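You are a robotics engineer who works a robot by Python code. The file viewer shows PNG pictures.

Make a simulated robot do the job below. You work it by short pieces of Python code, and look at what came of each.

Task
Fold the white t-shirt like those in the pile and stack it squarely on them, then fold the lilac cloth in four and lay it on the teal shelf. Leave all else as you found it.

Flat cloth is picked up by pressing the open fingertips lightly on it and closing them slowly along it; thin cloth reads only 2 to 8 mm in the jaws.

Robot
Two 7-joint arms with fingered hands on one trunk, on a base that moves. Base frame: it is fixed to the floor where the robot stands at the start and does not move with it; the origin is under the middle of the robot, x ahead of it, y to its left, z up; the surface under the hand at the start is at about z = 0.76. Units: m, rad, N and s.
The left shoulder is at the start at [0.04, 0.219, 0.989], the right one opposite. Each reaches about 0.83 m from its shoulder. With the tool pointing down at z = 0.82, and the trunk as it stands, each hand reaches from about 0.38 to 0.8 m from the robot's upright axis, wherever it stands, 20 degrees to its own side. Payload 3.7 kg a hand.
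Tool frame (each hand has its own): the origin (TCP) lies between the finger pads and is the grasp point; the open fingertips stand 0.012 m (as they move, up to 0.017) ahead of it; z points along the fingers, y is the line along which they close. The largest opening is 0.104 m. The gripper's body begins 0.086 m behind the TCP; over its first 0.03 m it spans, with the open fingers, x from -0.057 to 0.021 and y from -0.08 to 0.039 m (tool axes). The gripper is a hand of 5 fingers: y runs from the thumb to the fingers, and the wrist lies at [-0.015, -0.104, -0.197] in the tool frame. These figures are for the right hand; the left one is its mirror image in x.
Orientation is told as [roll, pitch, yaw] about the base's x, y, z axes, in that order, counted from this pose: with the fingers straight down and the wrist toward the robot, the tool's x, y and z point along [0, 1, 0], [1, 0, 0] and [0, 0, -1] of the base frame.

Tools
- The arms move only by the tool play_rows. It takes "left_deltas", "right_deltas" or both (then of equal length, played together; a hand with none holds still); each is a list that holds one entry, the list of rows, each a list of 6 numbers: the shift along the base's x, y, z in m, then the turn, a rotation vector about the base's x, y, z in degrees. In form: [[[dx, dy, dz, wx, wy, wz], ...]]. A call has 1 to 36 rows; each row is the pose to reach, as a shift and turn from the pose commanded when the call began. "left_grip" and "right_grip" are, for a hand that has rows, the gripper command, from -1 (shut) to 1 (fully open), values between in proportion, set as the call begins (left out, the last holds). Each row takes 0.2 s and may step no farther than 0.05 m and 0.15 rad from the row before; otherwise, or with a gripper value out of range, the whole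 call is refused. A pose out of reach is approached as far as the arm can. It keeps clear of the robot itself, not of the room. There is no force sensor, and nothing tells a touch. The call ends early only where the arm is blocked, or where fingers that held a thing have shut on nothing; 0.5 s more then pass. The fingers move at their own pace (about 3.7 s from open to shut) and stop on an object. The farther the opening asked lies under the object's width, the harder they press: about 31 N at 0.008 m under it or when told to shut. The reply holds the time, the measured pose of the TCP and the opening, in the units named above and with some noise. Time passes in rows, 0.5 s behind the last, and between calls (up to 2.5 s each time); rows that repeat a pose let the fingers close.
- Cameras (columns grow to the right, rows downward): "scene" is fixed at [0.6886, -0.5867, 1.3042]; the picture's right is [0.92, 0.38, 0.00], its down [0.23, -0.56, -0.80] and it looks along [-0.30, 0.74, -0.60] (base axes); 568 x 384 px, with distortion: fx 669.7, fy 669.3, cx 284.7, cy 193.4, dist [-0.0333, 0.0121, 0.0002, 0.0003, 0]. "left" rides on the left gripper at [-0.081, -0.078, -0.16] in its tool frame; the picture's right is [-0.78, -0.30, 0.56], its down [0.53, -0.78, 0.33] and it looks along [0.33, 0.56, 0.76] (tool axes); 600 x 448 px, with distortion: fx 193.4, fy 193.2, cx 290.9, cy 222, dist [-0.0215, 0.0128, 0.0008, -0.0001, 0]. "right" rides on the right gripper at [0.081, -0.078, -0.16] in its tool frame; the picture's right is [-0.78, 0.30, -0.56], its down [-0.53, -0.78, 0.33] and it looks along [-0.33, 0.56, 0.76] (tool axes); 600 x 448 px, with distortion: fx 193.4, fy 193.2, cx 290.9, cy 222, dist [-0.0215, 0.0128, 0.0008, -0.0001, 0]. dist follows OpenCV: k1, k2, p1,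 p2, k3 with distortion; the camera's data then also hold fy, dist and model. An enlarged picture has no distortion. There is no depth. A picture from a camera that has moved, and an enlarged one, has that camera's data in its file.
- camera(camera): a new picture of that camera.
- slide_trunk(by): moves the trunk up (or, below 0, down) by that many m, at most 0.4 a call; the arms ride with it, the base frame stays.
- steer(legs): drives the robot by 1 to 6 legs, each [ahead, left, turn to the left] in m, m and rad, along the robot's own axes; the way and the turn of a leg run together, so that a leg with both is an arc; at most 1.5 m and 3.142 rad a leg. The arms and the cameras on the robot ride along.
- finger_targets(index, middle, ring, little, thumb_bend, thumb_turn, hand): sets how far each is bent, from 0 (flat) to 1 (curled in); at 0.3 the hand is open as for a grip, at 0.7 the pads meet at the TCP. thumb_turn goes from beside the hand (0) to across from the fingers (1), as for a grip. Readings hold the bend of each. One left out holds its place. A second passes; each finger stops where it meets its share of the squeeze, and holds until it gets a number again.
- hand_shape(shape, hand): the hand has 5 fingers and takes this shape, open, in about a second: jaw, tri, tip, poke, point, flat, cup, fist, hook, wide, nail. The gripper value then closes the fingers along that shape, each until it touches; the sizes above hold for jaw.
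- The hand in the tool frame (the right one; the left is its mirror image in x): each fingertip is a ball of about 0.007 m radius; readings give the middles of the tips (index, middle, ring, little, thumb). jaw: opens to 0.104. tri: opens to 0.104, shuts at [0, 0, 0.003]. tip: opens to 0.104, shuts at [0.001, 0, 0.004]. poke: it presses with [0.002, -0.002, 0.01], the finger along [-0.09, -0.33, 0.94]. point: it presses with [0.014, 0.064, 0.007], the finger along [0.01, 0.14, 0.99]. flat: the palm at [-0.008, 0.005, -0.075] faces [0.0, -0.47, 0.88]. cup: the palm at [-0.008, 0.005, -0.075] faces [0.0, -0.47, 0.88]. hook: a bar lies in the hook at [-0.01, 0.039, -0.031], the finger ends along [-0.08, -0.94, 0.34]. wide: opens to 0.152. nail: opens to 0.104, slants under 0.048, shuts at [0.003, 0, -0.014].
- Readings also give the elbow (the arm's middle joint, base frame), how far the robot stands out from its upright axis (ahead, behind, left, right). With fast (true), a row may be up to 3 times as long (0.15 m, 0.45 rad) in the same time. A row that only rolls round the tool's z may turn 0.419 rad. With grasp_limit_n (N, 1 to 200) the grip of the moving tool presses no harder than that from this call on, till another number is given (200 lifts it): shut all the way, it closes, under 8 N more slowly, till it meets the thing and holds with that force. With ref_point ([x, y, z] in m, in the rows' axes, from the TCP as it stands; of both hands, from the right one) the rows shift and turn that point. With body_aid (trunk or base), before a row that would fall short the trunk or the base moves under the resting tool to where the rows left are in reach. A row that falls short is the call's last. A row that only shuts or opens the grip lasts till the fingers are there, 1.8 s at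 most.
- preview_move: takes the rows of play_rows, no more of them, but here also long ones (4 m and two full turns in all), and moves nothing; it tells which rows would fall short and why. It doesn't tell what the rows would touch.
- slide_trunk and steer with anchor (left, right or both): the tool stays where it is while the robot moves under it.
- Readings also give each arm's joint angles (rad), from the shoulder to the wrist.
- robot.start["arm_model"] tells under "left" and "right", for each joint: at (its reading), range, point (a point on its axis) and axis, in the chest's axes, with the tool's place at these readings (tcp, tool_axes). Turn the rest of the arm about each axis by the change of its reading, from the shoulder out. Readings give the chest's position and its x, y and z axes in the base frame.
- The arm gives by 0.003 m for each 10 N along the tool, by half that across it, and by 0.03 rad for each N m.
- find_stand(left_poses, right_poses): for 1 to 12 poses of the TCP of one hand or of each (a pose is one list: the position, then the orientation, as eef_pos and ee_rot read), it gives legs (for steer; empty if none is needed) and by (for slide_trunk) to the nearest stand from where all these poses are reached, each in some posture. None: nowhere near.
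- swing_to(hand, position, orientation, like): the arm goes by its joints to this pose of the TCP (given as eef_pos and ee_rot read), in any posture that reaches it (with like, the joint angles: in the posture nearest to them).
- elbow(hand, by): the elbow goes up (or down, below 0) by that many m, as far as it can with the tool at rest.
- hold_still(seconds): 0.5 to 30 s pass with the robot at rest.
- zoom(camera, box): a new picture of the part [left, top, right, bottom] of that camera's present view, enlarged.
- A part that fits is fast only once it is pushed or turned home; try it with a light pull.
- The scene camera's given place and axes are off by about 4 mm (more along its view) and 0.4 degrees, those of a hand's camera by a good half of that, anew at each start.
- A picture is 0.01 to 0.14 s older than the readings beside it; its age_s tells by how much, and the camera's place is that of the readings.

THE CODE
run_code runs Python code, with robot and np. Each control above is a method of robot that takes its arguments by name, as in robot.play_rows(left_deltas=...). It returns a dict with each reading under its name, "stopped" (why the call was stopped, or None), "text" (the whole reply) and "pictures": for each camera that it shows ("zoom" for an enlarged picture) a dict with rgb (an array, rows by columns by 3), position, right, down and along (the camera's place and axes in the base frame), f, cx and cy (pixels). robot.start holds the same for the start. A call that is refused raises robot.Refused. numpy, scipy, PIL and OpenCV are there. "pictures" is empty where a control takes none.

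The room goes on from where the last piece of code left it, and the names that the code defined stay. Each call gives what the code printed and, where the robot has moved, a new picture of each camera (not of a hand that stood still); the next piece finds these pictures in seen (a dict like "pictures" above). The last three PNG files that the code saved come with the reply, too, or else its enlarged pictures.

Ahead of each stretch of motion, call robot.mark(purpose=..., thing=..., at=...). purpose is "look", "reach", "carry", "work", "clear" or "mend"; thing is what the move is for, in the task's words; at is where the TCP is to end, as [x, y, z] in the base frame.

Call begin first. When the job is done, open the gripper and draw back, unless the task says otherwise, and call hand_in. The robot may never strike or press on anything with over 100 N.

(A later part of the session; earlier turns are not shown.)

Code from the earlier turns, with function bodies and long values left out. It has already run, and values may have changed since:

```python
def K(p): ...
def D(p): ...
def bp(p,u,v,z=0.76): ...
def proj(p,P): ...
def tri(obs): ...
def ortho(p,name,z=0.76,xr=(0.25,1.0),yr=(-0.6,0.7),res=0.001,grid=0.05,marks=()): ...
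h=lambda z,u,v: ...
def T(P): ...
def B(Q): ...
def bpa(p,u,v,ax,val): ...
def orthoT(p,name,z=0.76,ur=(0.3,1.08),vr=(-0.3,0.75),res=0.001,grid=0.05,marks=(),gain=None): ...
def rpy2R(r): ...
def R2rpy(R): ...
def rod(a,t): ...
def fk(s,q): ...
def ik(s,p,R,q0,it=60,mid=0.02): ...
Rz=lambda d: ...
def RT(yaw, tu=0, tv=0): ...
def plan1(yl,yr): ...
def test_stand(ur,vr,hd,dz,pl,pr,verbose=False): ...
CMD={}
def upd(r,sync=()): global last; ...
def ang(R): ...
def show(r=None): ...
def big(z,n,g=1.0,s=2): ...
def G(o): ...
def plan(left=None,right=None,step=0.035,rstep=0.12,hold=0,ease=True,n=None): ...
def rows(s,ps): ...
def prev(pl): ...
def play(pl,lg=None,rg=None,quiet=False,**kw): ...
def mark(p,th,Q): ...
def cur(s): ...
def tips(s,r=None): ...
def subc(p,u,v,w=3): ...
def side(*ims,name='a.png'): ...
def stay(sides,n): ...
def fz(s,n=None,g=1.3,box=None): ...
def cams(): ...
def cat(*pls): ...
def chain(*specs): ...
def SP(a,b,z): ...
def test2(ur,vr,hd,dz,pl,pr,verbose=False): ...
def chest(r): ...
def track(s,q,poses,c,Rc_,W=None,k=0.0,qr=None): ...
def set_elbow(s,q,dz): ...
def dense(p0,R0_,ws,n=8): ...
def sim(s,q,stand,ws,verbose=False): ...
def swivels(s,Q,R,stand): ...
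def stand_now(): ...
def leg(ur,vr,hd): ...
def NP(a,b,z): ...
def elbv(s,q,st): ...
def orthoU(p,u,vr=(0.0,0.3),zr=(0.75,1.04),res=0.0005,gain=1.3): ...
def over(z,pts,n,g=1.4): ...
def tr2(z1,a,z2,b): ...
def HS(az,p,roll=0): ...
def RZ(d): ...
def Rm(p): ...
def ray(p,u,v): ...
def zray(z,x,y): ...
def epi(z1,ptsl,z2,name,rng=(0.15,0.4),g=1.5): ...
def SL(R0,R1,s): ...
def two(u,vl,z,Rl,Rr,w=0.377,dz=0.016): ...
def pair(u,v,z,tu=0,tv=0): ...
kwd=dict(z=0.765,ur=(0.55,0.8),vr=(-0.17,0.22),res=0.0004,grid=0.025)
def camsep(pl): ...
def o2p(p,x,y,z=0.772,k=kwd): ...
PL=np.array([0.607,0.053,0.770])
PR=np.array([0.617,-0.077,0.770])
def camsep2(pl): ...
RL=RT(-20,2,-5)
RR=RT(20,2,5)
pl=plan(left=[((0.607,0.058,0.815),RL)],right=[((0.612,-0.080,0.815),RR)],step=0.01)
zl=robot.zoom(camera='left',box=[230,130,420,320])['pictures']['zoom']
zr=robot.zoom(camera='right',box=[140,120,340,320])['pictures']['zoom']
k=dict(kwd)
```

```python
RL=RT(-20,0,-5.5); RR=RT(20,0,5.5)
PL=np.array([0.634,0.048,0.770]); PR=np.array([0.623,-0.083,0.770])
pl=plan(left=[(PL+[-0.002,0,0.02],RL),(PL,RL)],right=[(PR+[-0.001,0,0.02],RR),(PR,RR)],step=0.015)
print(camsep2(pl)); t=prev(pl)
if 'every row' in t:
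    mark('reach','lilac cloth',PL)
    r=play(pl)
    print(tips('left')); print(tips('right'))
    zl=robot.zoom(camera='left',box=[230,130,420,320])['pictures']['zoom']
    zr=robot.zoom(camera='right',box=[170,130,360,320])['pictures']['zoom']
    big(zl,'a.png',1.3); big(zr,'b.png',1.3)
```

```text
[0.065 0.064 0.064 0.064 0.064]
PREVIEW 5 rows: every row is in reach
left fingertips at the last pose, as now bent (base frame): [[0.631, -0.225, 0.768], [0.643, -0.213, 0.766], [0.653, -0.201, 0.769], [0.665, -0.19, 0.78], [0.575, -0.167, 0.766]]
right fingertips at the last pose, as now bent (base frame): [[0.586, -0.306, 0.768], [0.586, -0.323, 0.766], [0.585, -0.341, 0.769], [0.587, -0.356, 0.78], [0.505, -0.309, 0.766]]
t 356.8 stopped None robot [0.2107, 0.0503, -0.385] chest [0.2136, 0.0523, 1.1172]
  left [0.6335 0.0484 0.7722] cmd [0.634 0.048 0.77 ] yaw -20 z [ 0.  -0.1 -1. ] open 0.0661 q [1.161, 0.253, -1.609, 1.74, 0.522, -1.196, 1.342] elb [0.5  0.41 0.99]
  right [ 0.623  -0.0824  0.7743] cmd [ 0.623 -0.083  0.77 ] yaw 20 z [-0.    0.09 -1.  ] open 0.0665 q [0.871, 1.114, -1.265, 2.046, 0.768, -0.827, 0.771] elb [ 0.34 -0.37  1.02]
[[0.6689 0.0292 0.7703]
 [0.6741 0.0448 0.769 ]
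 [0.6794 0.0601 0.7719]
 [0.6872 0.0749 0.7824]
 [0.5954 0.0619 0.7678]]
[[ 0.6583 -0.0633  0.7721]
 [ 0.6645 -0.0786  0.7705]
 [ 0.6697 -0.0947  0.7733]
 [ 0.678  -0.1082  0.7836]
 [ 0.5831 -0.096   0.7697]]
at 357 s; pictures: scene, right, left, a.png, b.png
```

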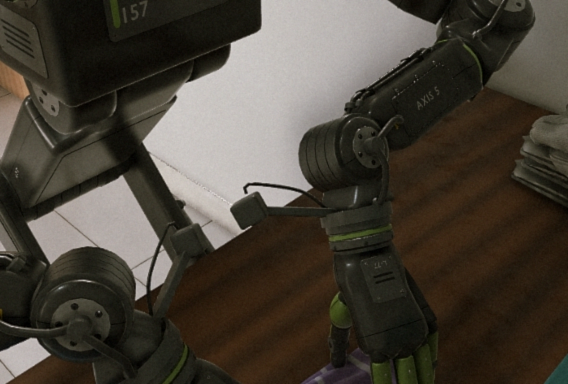

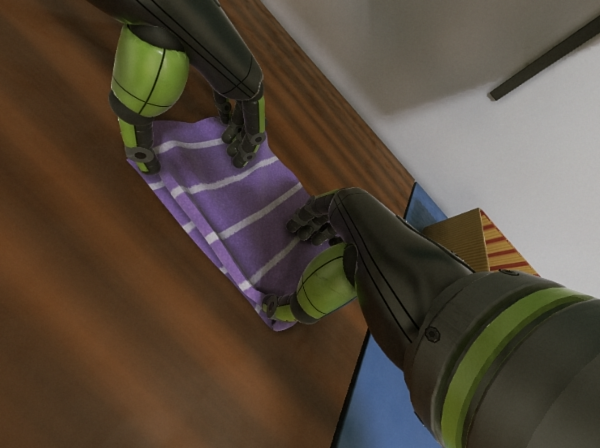

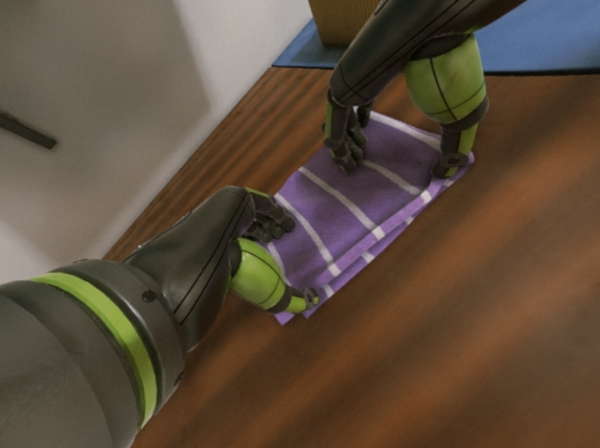

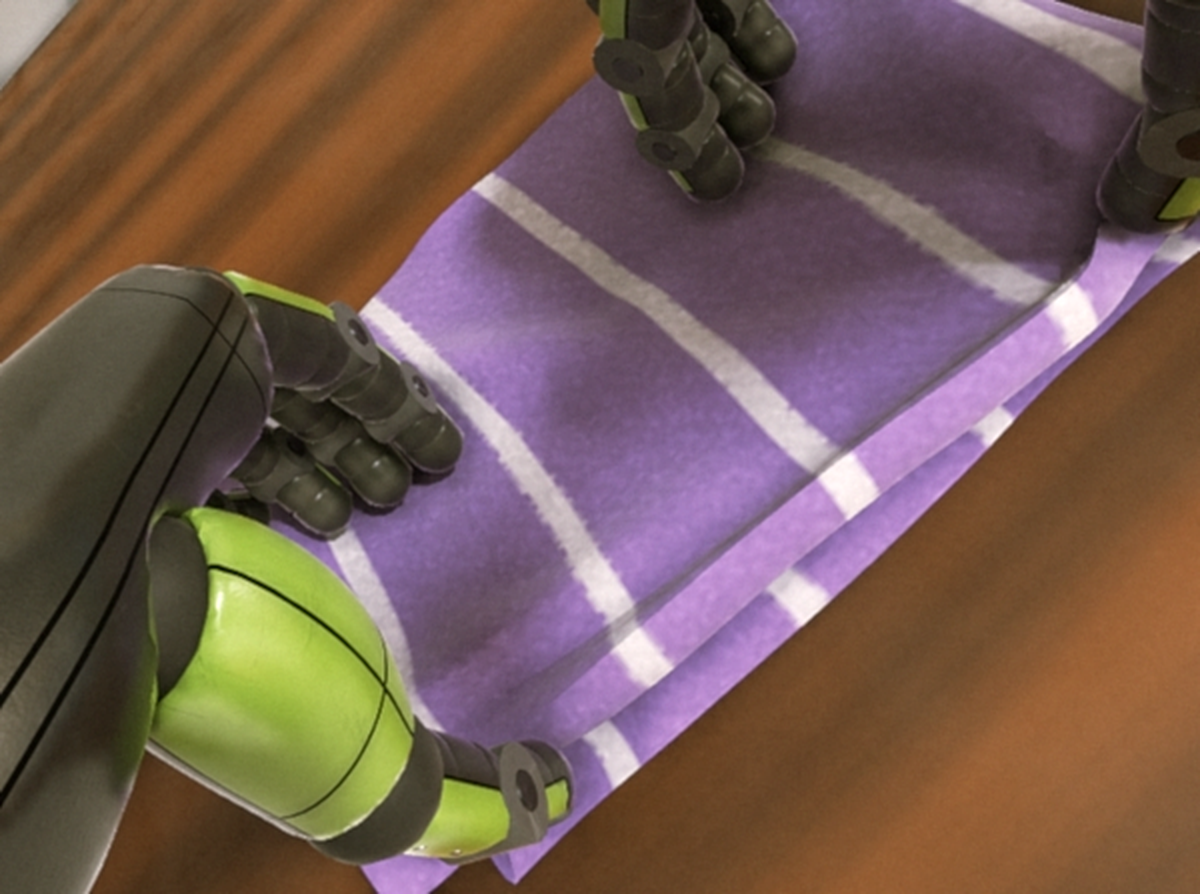

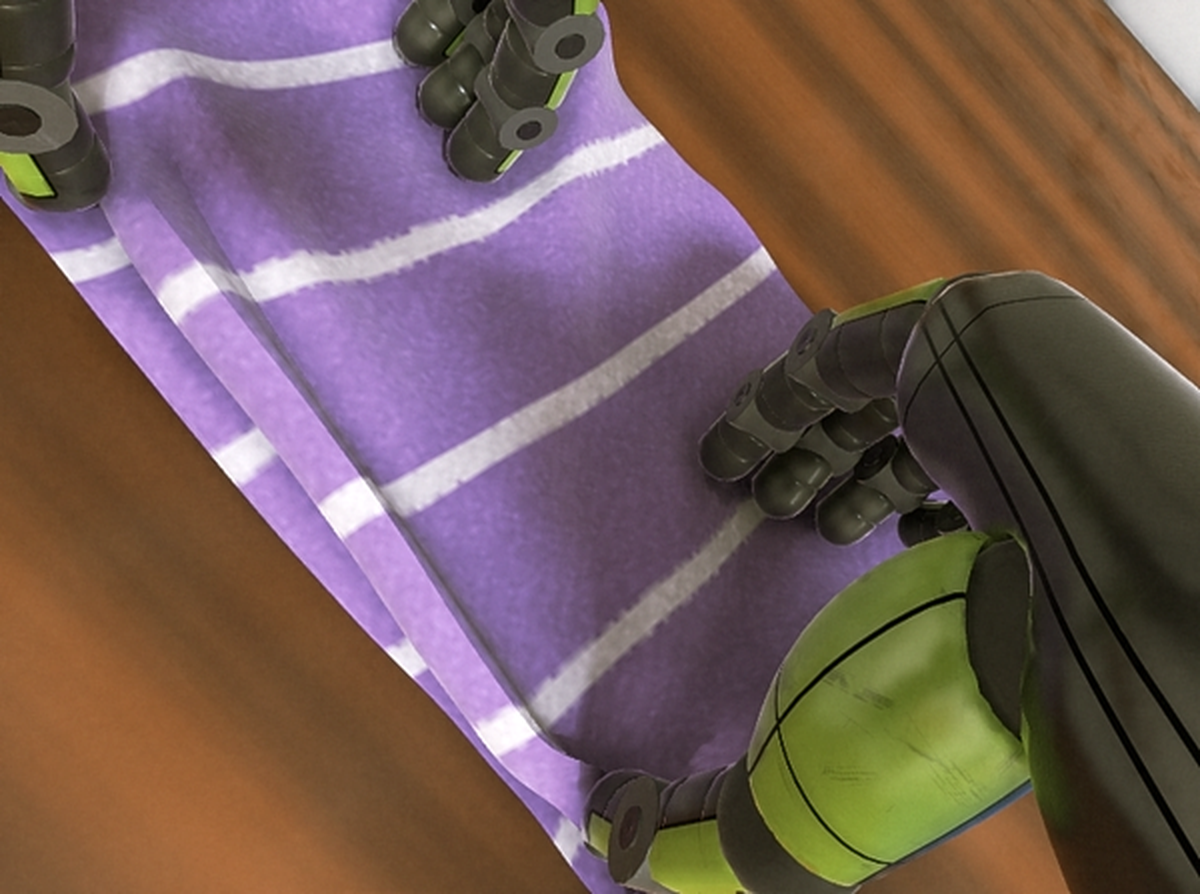

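```python
PL=PL+[0,0,-0.001]
pl={'left':[(B(PL),RL)]*13,'right':[(B(PR),RR)]*13}
r=play(pl,lg=-1,rg=-1)
print(tips('left')); print(tips('right'))
zl=robot.zoom(camera='left',box=[230,130,420,320])['pictures']['zoom']
zr=robot.zoom(camera='right',box=[170,130,360,320])['pictures']['zoom']
big(zl,'a.png',1.3); big(zr,'b.png',1.3)
```

```text
t 360.1 stopped None robot [0.2106, 0.0503, -0.385] chest [0.2134, 0.0519, 1.1171]
  left [0.6335 0.046  0.7728] cmd [0.634 0.048 0.769] yaw -20 z [ 0.   -0.1  -0.99] open 0.0 q [1.161, 0.251, -1.607, 1.738, 0.524, -1.19, 1.339] elb [0.51 0.41 0.99]
  right [ 0.6231 -0.081   0.7738] cmd [ 0.623 -0.083  0.77 ] yaw 20 z [ 0.   0.1 -1. ] open 0.0 q [0.867, 1.112, -1.265, 2.049, 0.757, -0.822, 0.778] elb [ 0.34 -0.37  1.02]
[[0.6335 0.0384 0.7691]
 [0.6401 0.0557 0.7682]
 [0.6424 0.0709 0.7698]
 [0.6502 0.0871 0.7812]
 [0.6193 0.0518 0.7679]]
[[ 0.6164 -0.0763  0.7734]
 [ 0.6242 -0.0917  0.7714]
 [ 0.6318 -0.1072  0.7708]
 [ 0.6386 -0.1211  0.7822]
 [ 0.6054 -0.0864  0.7714]]
at 360 s; pictures: scene, right, left, a.png, b.png
```

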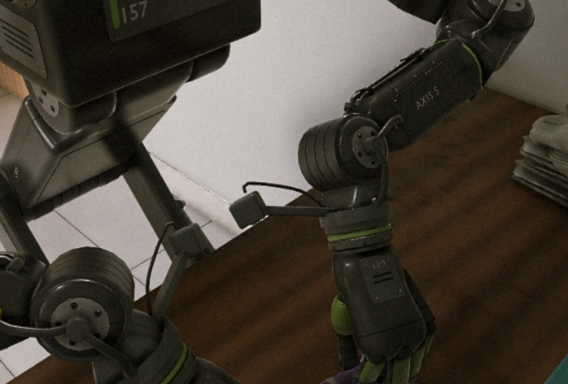

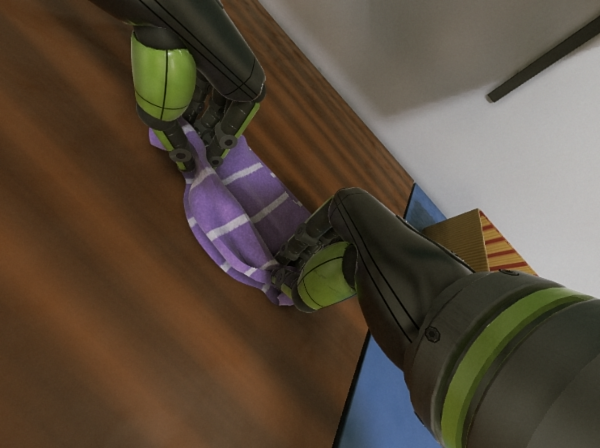

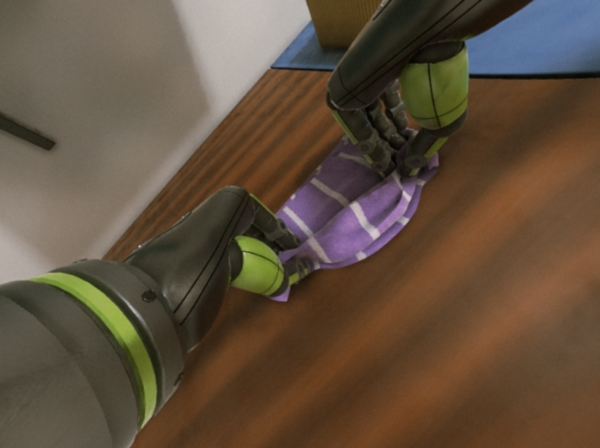

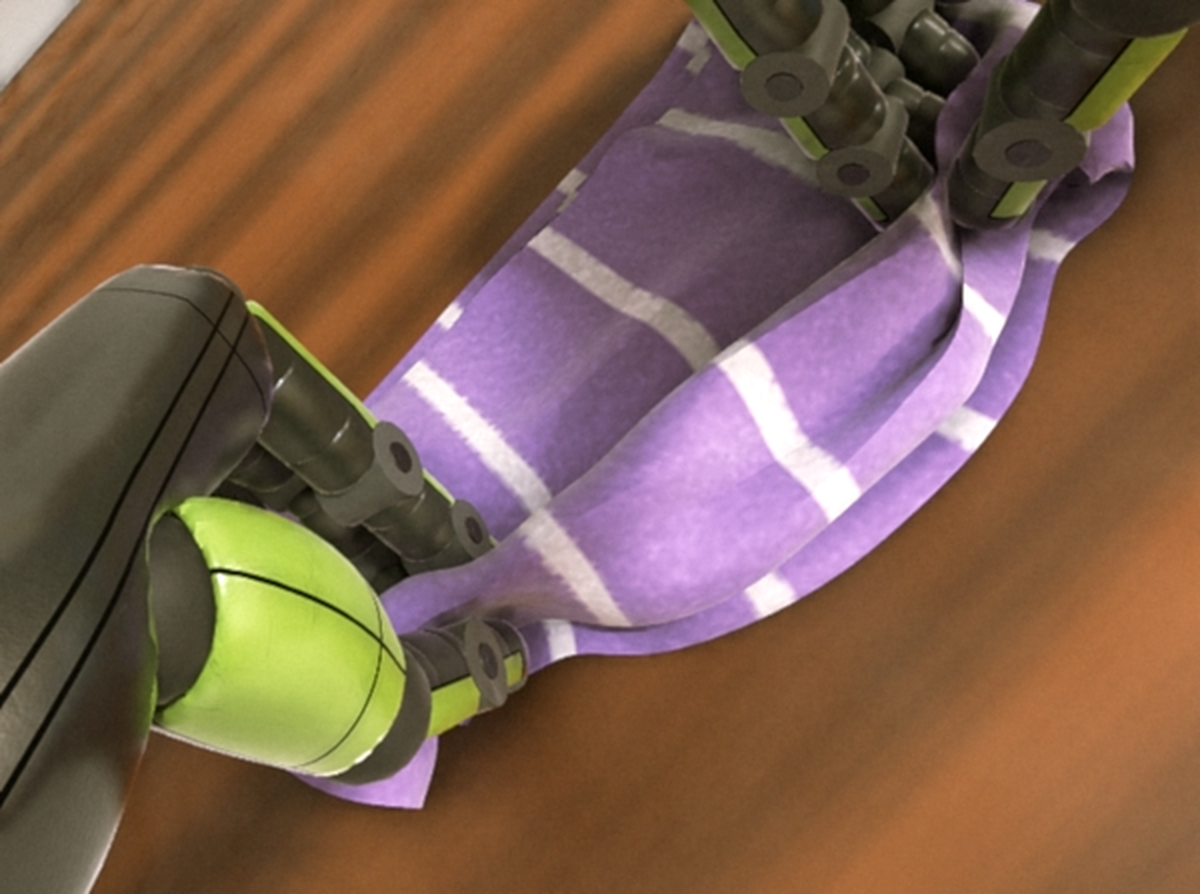

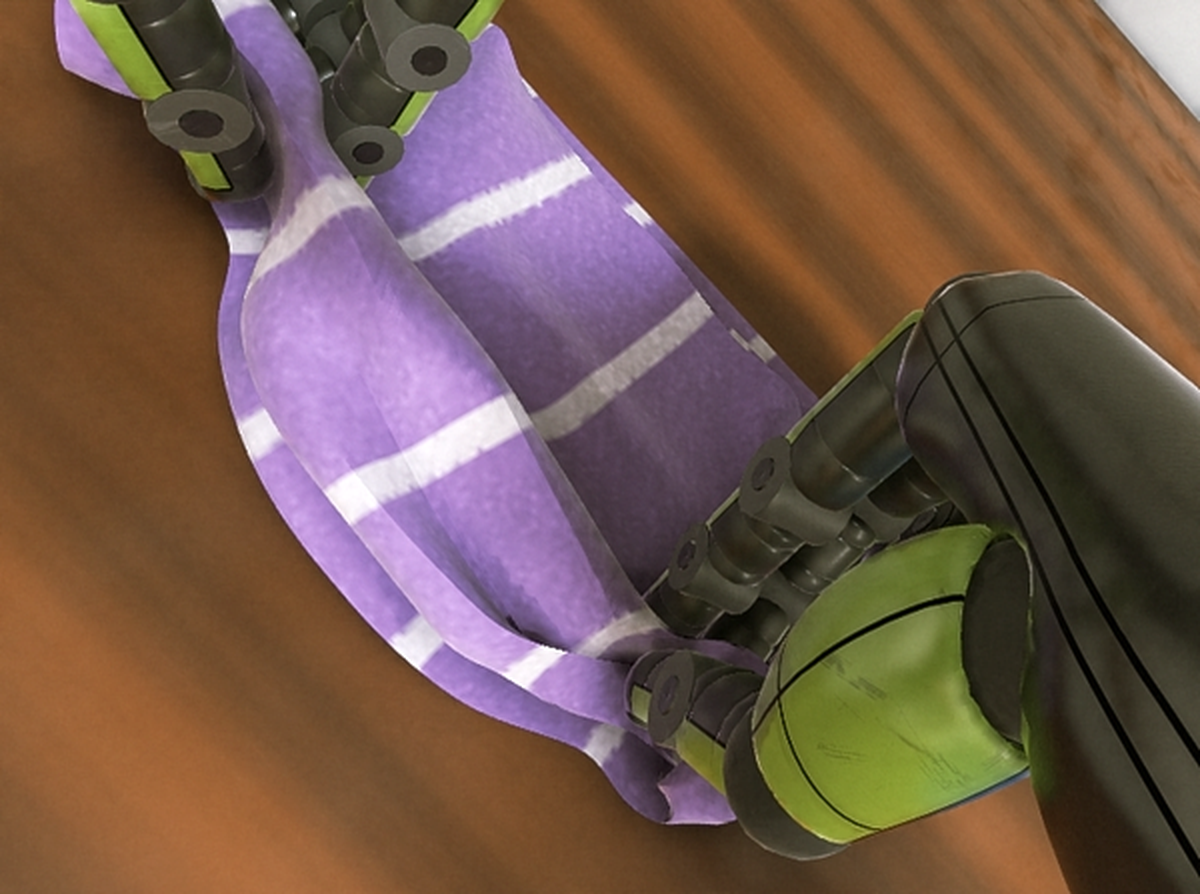

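```python
mark('carry','lilac cloth',PL+[0,0,0.04])
pl=plan(left=[(PL+[0,0,0.04],RL)],right=[(PR+[0,0,0.039],RR)],step=0.01)
r=play(pl)
print(tips('left')); print(tips('right'))
zl=robot.zoom(camera='left',box=[230,130,420,320])['pictures']['zoom']
zr=robot.zoom(camera='right',box=[170,130,360,320])['pictures']['zoom']
zs=robot.zoom(camera='scene',box=[260,270,460,384])['pictures']['zoom']
big(zl,'a.png',1.3); big(zr,'b.png',1.3); big(zs,'c.png',1.6,1)
```

```text
t 362.4 stopped None robot [0.2107, 0.0503, -0.385] chest [0.2149, 0.051, 1.1159]
  left [0.6344 0.0483 0.8098] cmd [0.634 0.048 0.809] yaw -20 z [-0.  -0.1 -1. ] open 0.0 q [1.234, 0.262, -1.574, 1.799, 0.607, -1.258, 1.332] elb [0.51 0.41 1.01]
  right [ 0.6228 -0.0821  0.8088] cmd [ 0.623 -0.083  0.809] yaw 20 z [ 0.    0.09 -1.  ] open 0.0 q [0.96, 1.148, -1.264, 2.108, 0.848, -0.888, 0.77] elb [ 0.34 -0.37  1.04]
[[0.6347 0.0405 0.8055]
 [0.6397 0.0536 0.8047]
 [0.6432 0.0733 0.8069]
 [0.651  0.0894 0.8184]
 [0.623  0.0501 0.807 ]]
[[ 0.6178 -0.0774  0.8079]
 [ 0.6235 -0.0927  0.8047]
 [ 0.6316 -0.1082  0.8058]
 [ 0.6383 -0.1221  0.8172]
 [ 0.6073 -0.0869  0.806 ]]
at 362 s; pictures: scene, right, left, a.png, b.png, c.png
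```

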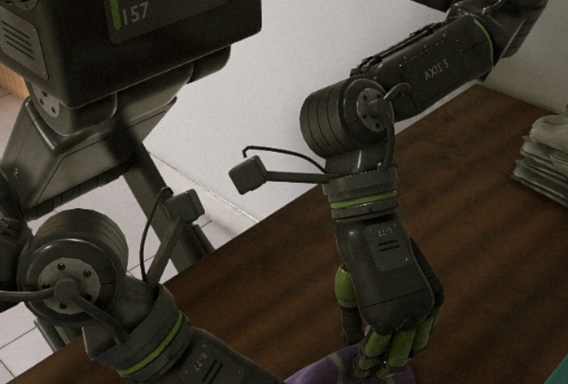

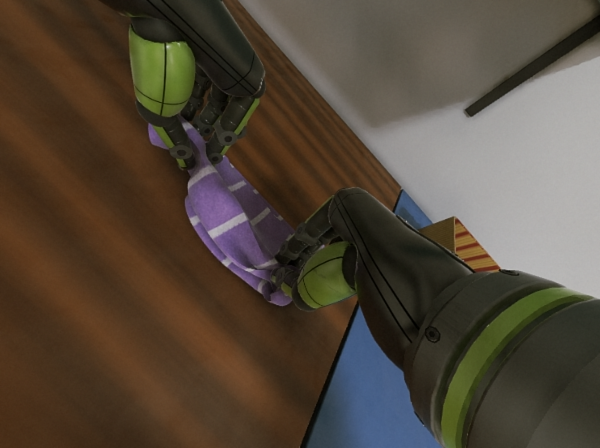

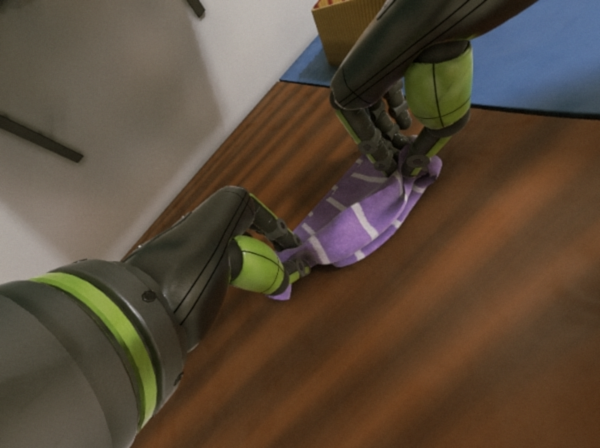

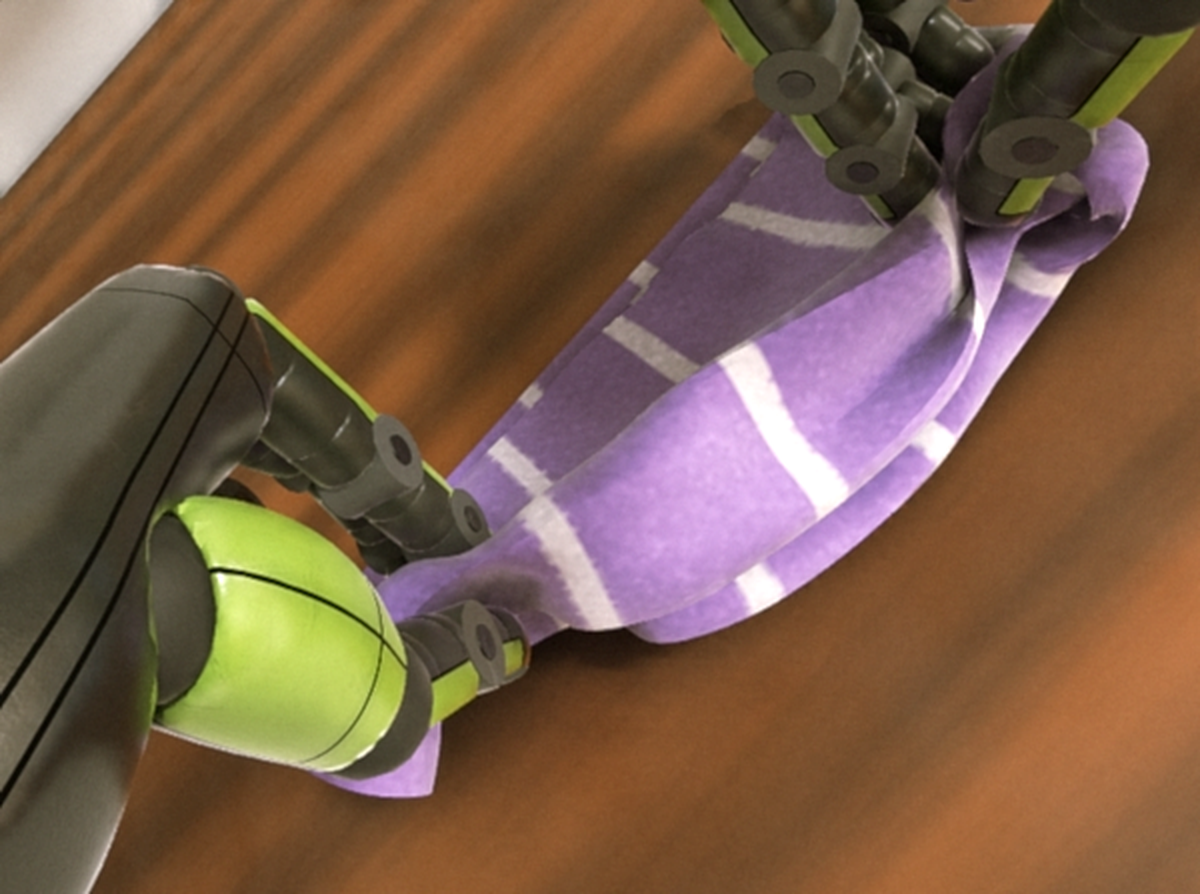

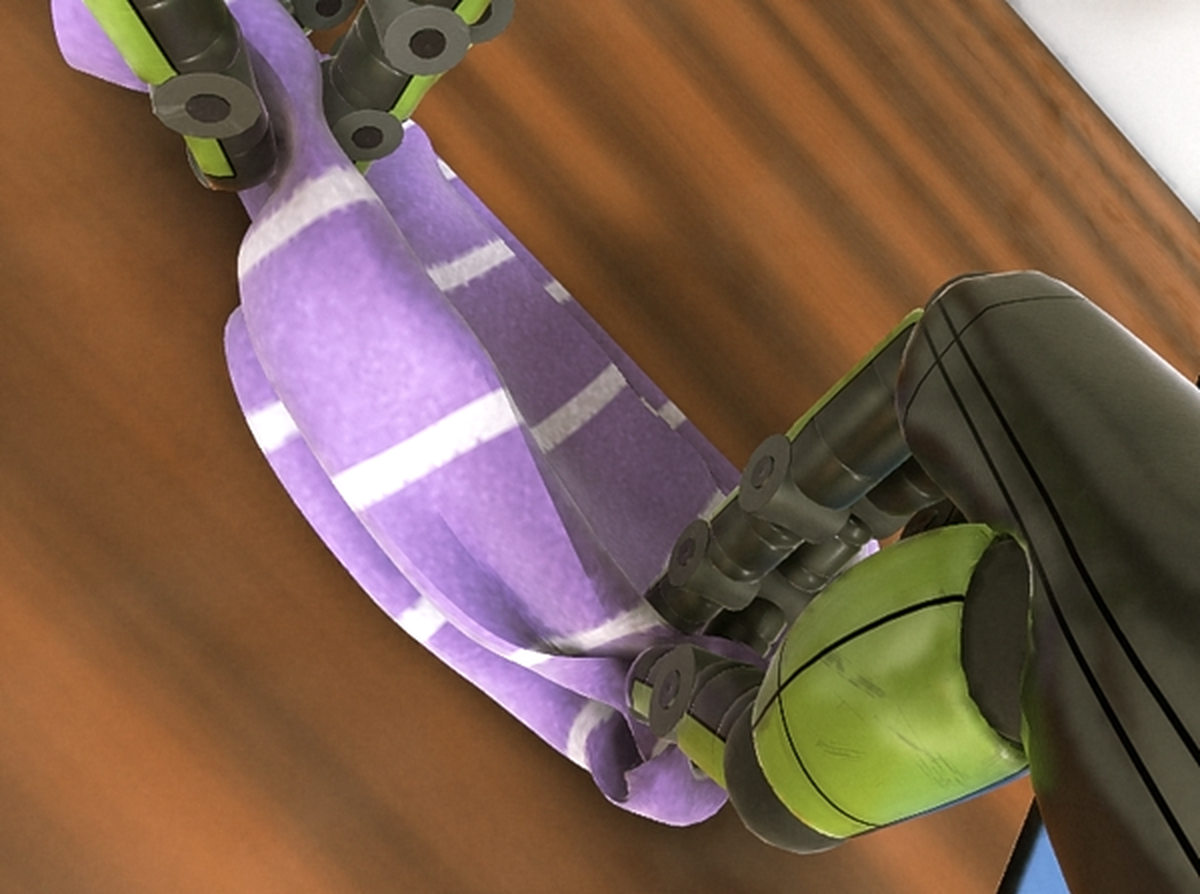

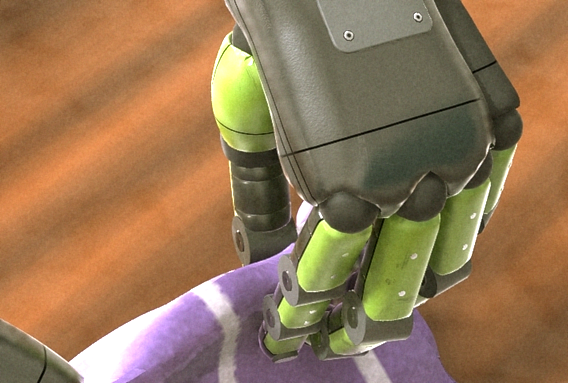

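```python
for n,a,b in (('low s3',(768,605),(262,445)),('low s4',(941,455),(412,637)),('low s5',(1050,294),(578,762)),('up s3',(830,512),(345,500)),('far s2',(497,445),(508,248)),('far s3',(612,324),(618,372)),('farlow s3',(648,268),(677,415))):
    P,e=tr2(zl,a,zr,b); print(n,np.round(T(P),4),np.round(e,4))
```

```text
low s3 [0.5925 0.0048 0.7802] [0.004 0.004]
low s4 [ 0.593  -0.0456  0.7638] [0.0045 0.0045]
low s5 [ 0.6058 -0.0967  0.7481] [0.0042 0.0042]
up s3 [ 0.5932 -0.0165  0.7904] [0.0039 0.0039]
far s2 [0.6878 0.02   0.7611] [0.002 0.002]
far s3 [ 0.6882 -0.0283  0.7594] [0.0023 0.0023]
farlow s3 [ 0.6979 -0.0496  0.7531] [0.0018 0.0018]
at 362 s; pictures: none, as the robot has not moved
```

```python
for n,a0,b0,a,b in (('low s3',(783,606),(250,455),(768,605),(262,445)),('low s4',(980,440),(405,655),(941,455),(412,637)),('low s5',(1062,258),(595,760),(1050,294),(578,762)),('up s3',(840,512),(340,510),(830,512),(345,500)),('far s3',(538,235),(705,300),(612,324),(618,372))):
    P0,e=tr2(zl,a0,zr,b0);P,e=tr2(zl,a,zr,b); print(n,'before',np.round(T(P0)-[0,0,0.036],4),'rise',np.round(T(P)-T(P0)+[0,0,0.036],4))
zl2=robot.zoom(camera='left',box=[260,230,340,310])['pictures']['zoom']
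zr2=robot.zoom(camera='right',box=[140,110,240,230])['pictures']['zoom']
big(zl2,'a.png',1.5); big(zr2,'b.png',1.5)
```

```text
low s3 before [0.5883 0.0032 0.7488] rise [0.0042 0.0016 0.0315]
low s4 before [ 0.5846 -0.0476  0.7439] rise [0.0084 0.002  0.0199]
low s5 before [ 0.6024 -0.0953  0.7318] rise [ 0.0034 -0.0014  0.0164]
up s3 before [ 0.5913 -0.0176  0.755 ] rise [0.0019 0.0011 0.0355]
far s3 before [ 0.707  -0.0307  0.7518] rise [-0.0188  0.0024  0.0076]
at 362 s; pictures: a.png, b.png
```

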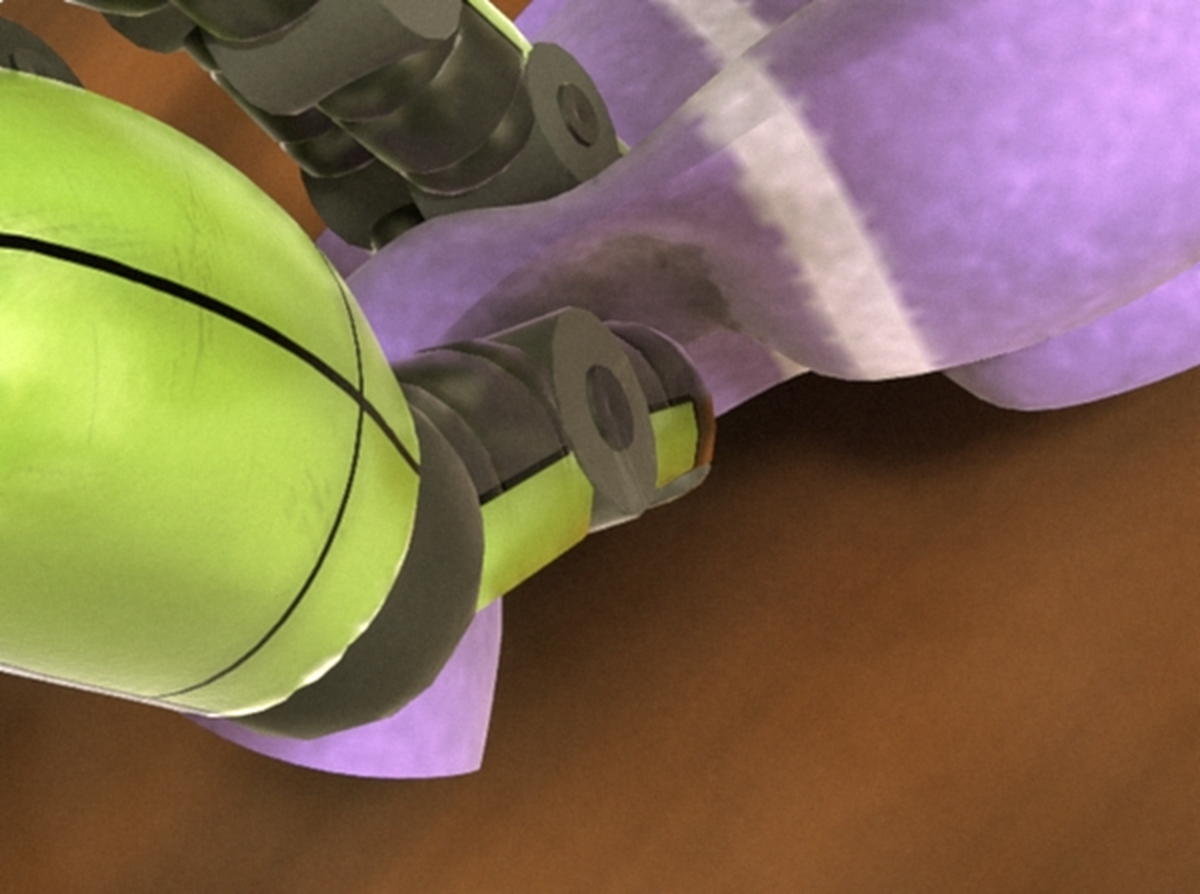

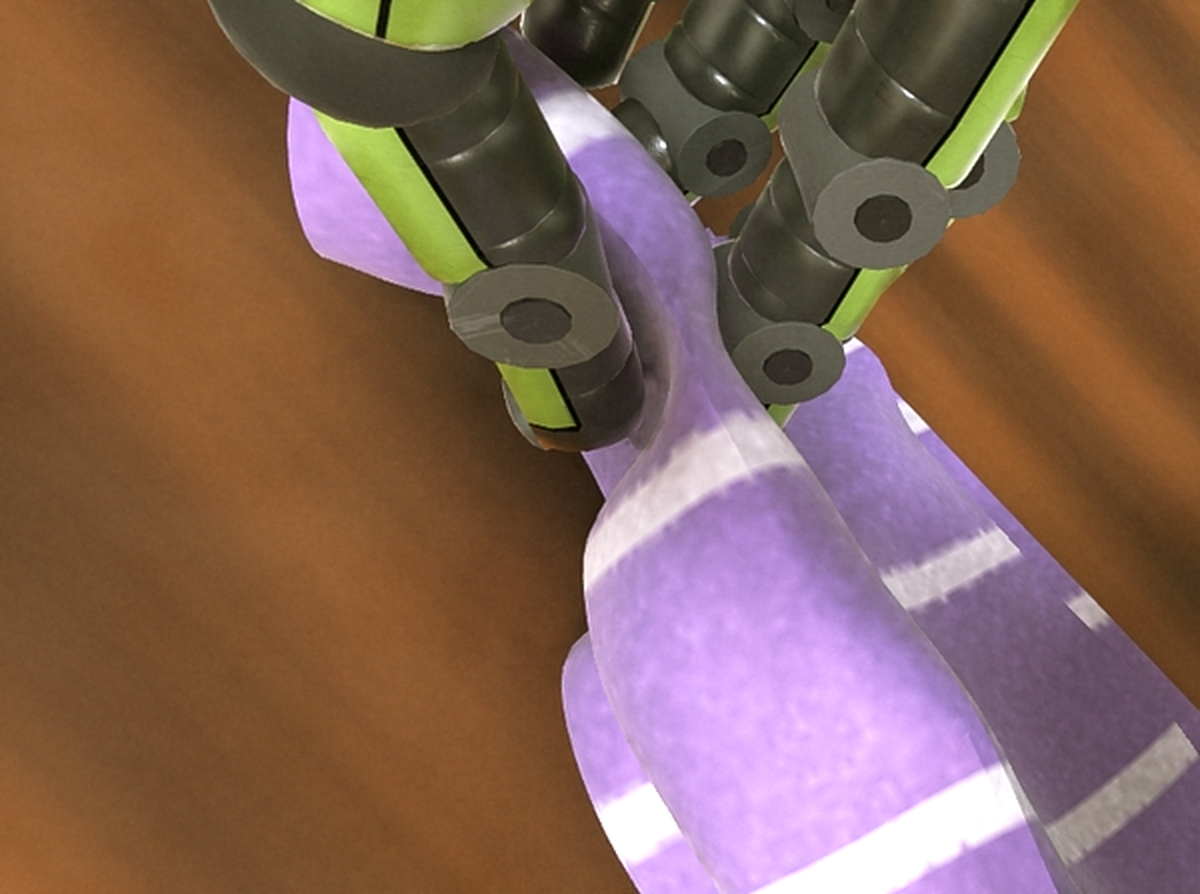

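```python
def dz(s): return np.array(last[s+'_joint angles'])
dU=0.0055
def shelfway(sg,vc,tl,tf,uf=0.895):
    v0=vc+sg*0.0655; R=lambda tu:RT(-sg*20,tu,-sg*5.5); du=sg*dU
    return [((0.72+du,v0,1.22),R(15)),((0.86+du,v0,1.235),R(tl)),((0.965+du,v0,1.20),R(tl)),((0.935+du,v0,1.155),R(0.6*tl+0.4*tf)),((uf-0.008+du,v0,1.13),R(tf)),((uf+du,v0,1.107),R(tf))]
for ub,vb in ((0.176,0.126),(0.22,0.09),(0.25,0.07),(0.25,0.126)):
  for vc in (0.05,):
    for tl,tf in ((25,0),(35,0),(35,6)):
        o=[]
        for s,sg in (('left',1),('right',-1)):
            q,txt=sim(s,dz(s),(ub,vb,0,1.235),shelfway(sg,vc,tl,tf)); o.append(txt+' '+str(np.round(q,1)))
        print(ub,vb,tl,tf,o)
```

```text
0.176 0.126 25 0 ['l: err 1.218 mg 0.00(j1) elb vmax 0.53 zmin 0.98 [-1.2 -0.4 -2.6  0.  -2.9 -2.   3. ]', 'r: err 0.000 mg 0.37(j4) elb vmax -0.16 zmin 1.16 [ 1.5  0.3 -1.1  0.7  1.3 -1.2  0. ]']
0.176 0.126 35 0 ['l: err 0.480 mg 0.00(j1) elb vmax 0.50 zmin 1.15 [-1.2  2.6  1.5  0.   2.8 -2.  -0.4]', 'r: err 0.000 mg 0.37(j4) elb vmax -0.17 zmin 1.16 [ 1.5  0.3 -1.1  0.7  1.3 -1.1  0. ]']
0.176 0.126 35 6 ['l: err 0.000 mg 0.38(j2) elb vmax 0.45 zmin 1.15 [ 1.6 -0.  -1.3  0.6  1.2 -1.   0.3]', 'r: err 0.000 mg 0.37(j4) elb vmax -0.20 zmin 1.16 [ 1.5  0.4 -1.1  0.9  1.2 -1.1  0.2]']
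0.22 0.09 25 0 ['l: err 0.000 mg 0.53(j4) elb vmax 0.45 zmin 1.15 [ 1.6  0.2 -1.3  0.9  1.2 -1.1  0.4]', 'r: err 0.000 mg 0.31(j4) elb vmax -0.23 zmin 1.16 [ 1.5  0.4 -1.1  1.1  1.2 -1.2  0.3]']
0.22 0.09 35 0 ['l: err 0.000 mg 0.53(j4) elb vmax 0.45 zmin 1.15 [ 1.6  0.2 -1.3  0.9  1.3 -1.1  0.4]', 'r: err 0.000 mg 0.31(j4) elb vmax -0.24 zmin 1.16 [ 1.5  0.4 -1.2  1.1  1.2 -1.2  0.3]']
0.22 0.09 35 6 ['l: err 0.000 mg 0.53(j4) elb vmax 0.45 zmin 1.15 [ 1.6  0.3 -1.3  1.1  1.1 -1.   0.5]', 'r: err 0.000 mg 0.31(j4) elb vmax -0.25 zmin 1.16 [ 1.5  0.5 -1.2  1.2  1.1 -1.1  0.4]']
0.25 0.07 25 0 ['l: err 0.000 mg 0.43(j4) elb vmax 0.46 zmin 1.15 [ 1.5  0.3 -1.3  1.2  1.2 -1.2  0.5]', 'r: err 0.000 mg 0.26(j4) elb vmax -0.26 zmin 1.16 [ 1.5  0.4 -1.1  1.3  1.1 -1.2  0.5]']
0.25 0.07 35 0 ['l: err 0.000 mg 0.43(j4) elb vmax 0.46 zmin 1.15 [ 1.6  0.3 -1.3  1.2  1.2 -1.1  0.5]', 'r: err 0.000 mg 0.26(j4) elb vmax -0.27 zmin 1.16 [ 1.5  0.4 -1.2  1.3  1.2 -1.2  0.5]']
0.25 0.07 35 6 ['l: err 0.000 mg 0.43(j4) elb vmax 0.46 zmin 1.15 [ 1.5  0.4 -1.4  1.3  1.1 -1.1  0.6]', 'r: err 0.000 mg 0.26(j4) elb vmax -0.28 zmin 1.16 [ 1.4  0.5 -1.2  1.4  1.1 -1.2  0.5]']
0.25 0.126 25 0 ['l: err 0.000 mg 0.47(j6) elb vmax 0.46 zmin 1.15 [ 1.5  0.2 -1.3  1.1  1.1 -1.2  0.6]', 'r: err 0.000 mg 0.26(j4) elb vmax -0.24 zmin 1.17 [ 1.4  0.6 -1.1  1.3  1.2 -1.2  0.4]']
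0.25 0.126 35 0 ['l: err 0.000 mg 0.47(j6) elb vmax 0.46 zmin 1.15 [ 1.6  0.2 -1.3  1.1  1.2 -1.1  0.6]', 'r: err 0.000 mg 0.26(j4) elb vmax -0.25 zmin 1.17 [ 1.5  0.6 -1.2  1.3  1.2 -1.2  0.4]']
0.25 0.126 35 6 ['l: err 0.000 mg 0.47(j6) elb vmax 0.46 zmin 1.15 [ 1.6  0.2 -1.4  1.2  1.1 -1.1  0.7]', 'r: err 0.000 mg 0.26(j4) elb vmax -0.26 zmin 1.17 [ 1.4  0.6 -1.2  1.4  1.1 -1.1  0.4]']
at 362 s; pictures: none, as the robot has not moved
```

```python
mark('carry','lilac cloth',(0.90,0.105,1.107))
d=np.array([0.02,0.03,0])
pl=plan(left=[(PL+[0,0,0.11],RL),(PL+d+[0,0,0.2],RL)],right=[(PR+[0,0,0.109],RR),(PR+d+[0,0,0.199],RR)],step=0.025)
t=prev(pl)
if 'every row' in t:
    r=play(pl)
    print(last['trunk travel left (down, up)'])
    zl=robot.zoom(camera='left',box=[230,130,420,320])['pictures']['zoom']
    zr=robot.zoom(camera='right',box=[170,130,360,320])['pictures']['zoom']
    zs=robot.zoom(camera='scene',box=[200,190,490,384])['pictures']['zoom']
    big(zl,'a.png',1.3); big(zr,'b.png',1.3); big(zs,'c.png',1.3,2)
```

```text
PREVIEW 8 rows: every row is in reach
left fingertips at the last pose, as now bent (base frame): [[0.634, -0.182, 0.965], [0.642, -0.171, 0.964], [0.654, -0.154, 0.966], [0.666, -0.142, 0.977], [0.625, -0.167, 0.966]]
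right fingertips at the last pose, as now bent (base frame): [[0.573, -0.285, 0.967], [0.573, -0.3, 0.965], [0.574, -0.319, 0.967], [0.575, -0.334, 0.977], [0.559, -0.289, 0.967]]
t 364.5 stopped None robot [0.2107, 0.0503, -0.385] chest [0.2152, 0.0511, 1.1165]
  left [0.6534 0.0781 0.9699] cmd [0.654 0.078 0.969] yaw -20 z [-0.  -0.1 -1. ] open 0.0 q [1.497, 0.332, -1.339, 1.861, 0.972, -1.438, 1.182] elb [0.52 0.43 1.1 ]
  right [ 0.6431 -0.0532  0.9703] cmd [ 0.643 -0.053  0.969] yaw 20 z [ 0.    0.09 -1.  ] open 0.0 q [1.326, 1.037, -1.112, 2.117, 1.211, -1.272, 0.737] elb [ 0.39 -0.35  1.08]
[-0.354, 0.118]
at 365 s; pictures: scene, right, left, a.png, b.png, c.png
```

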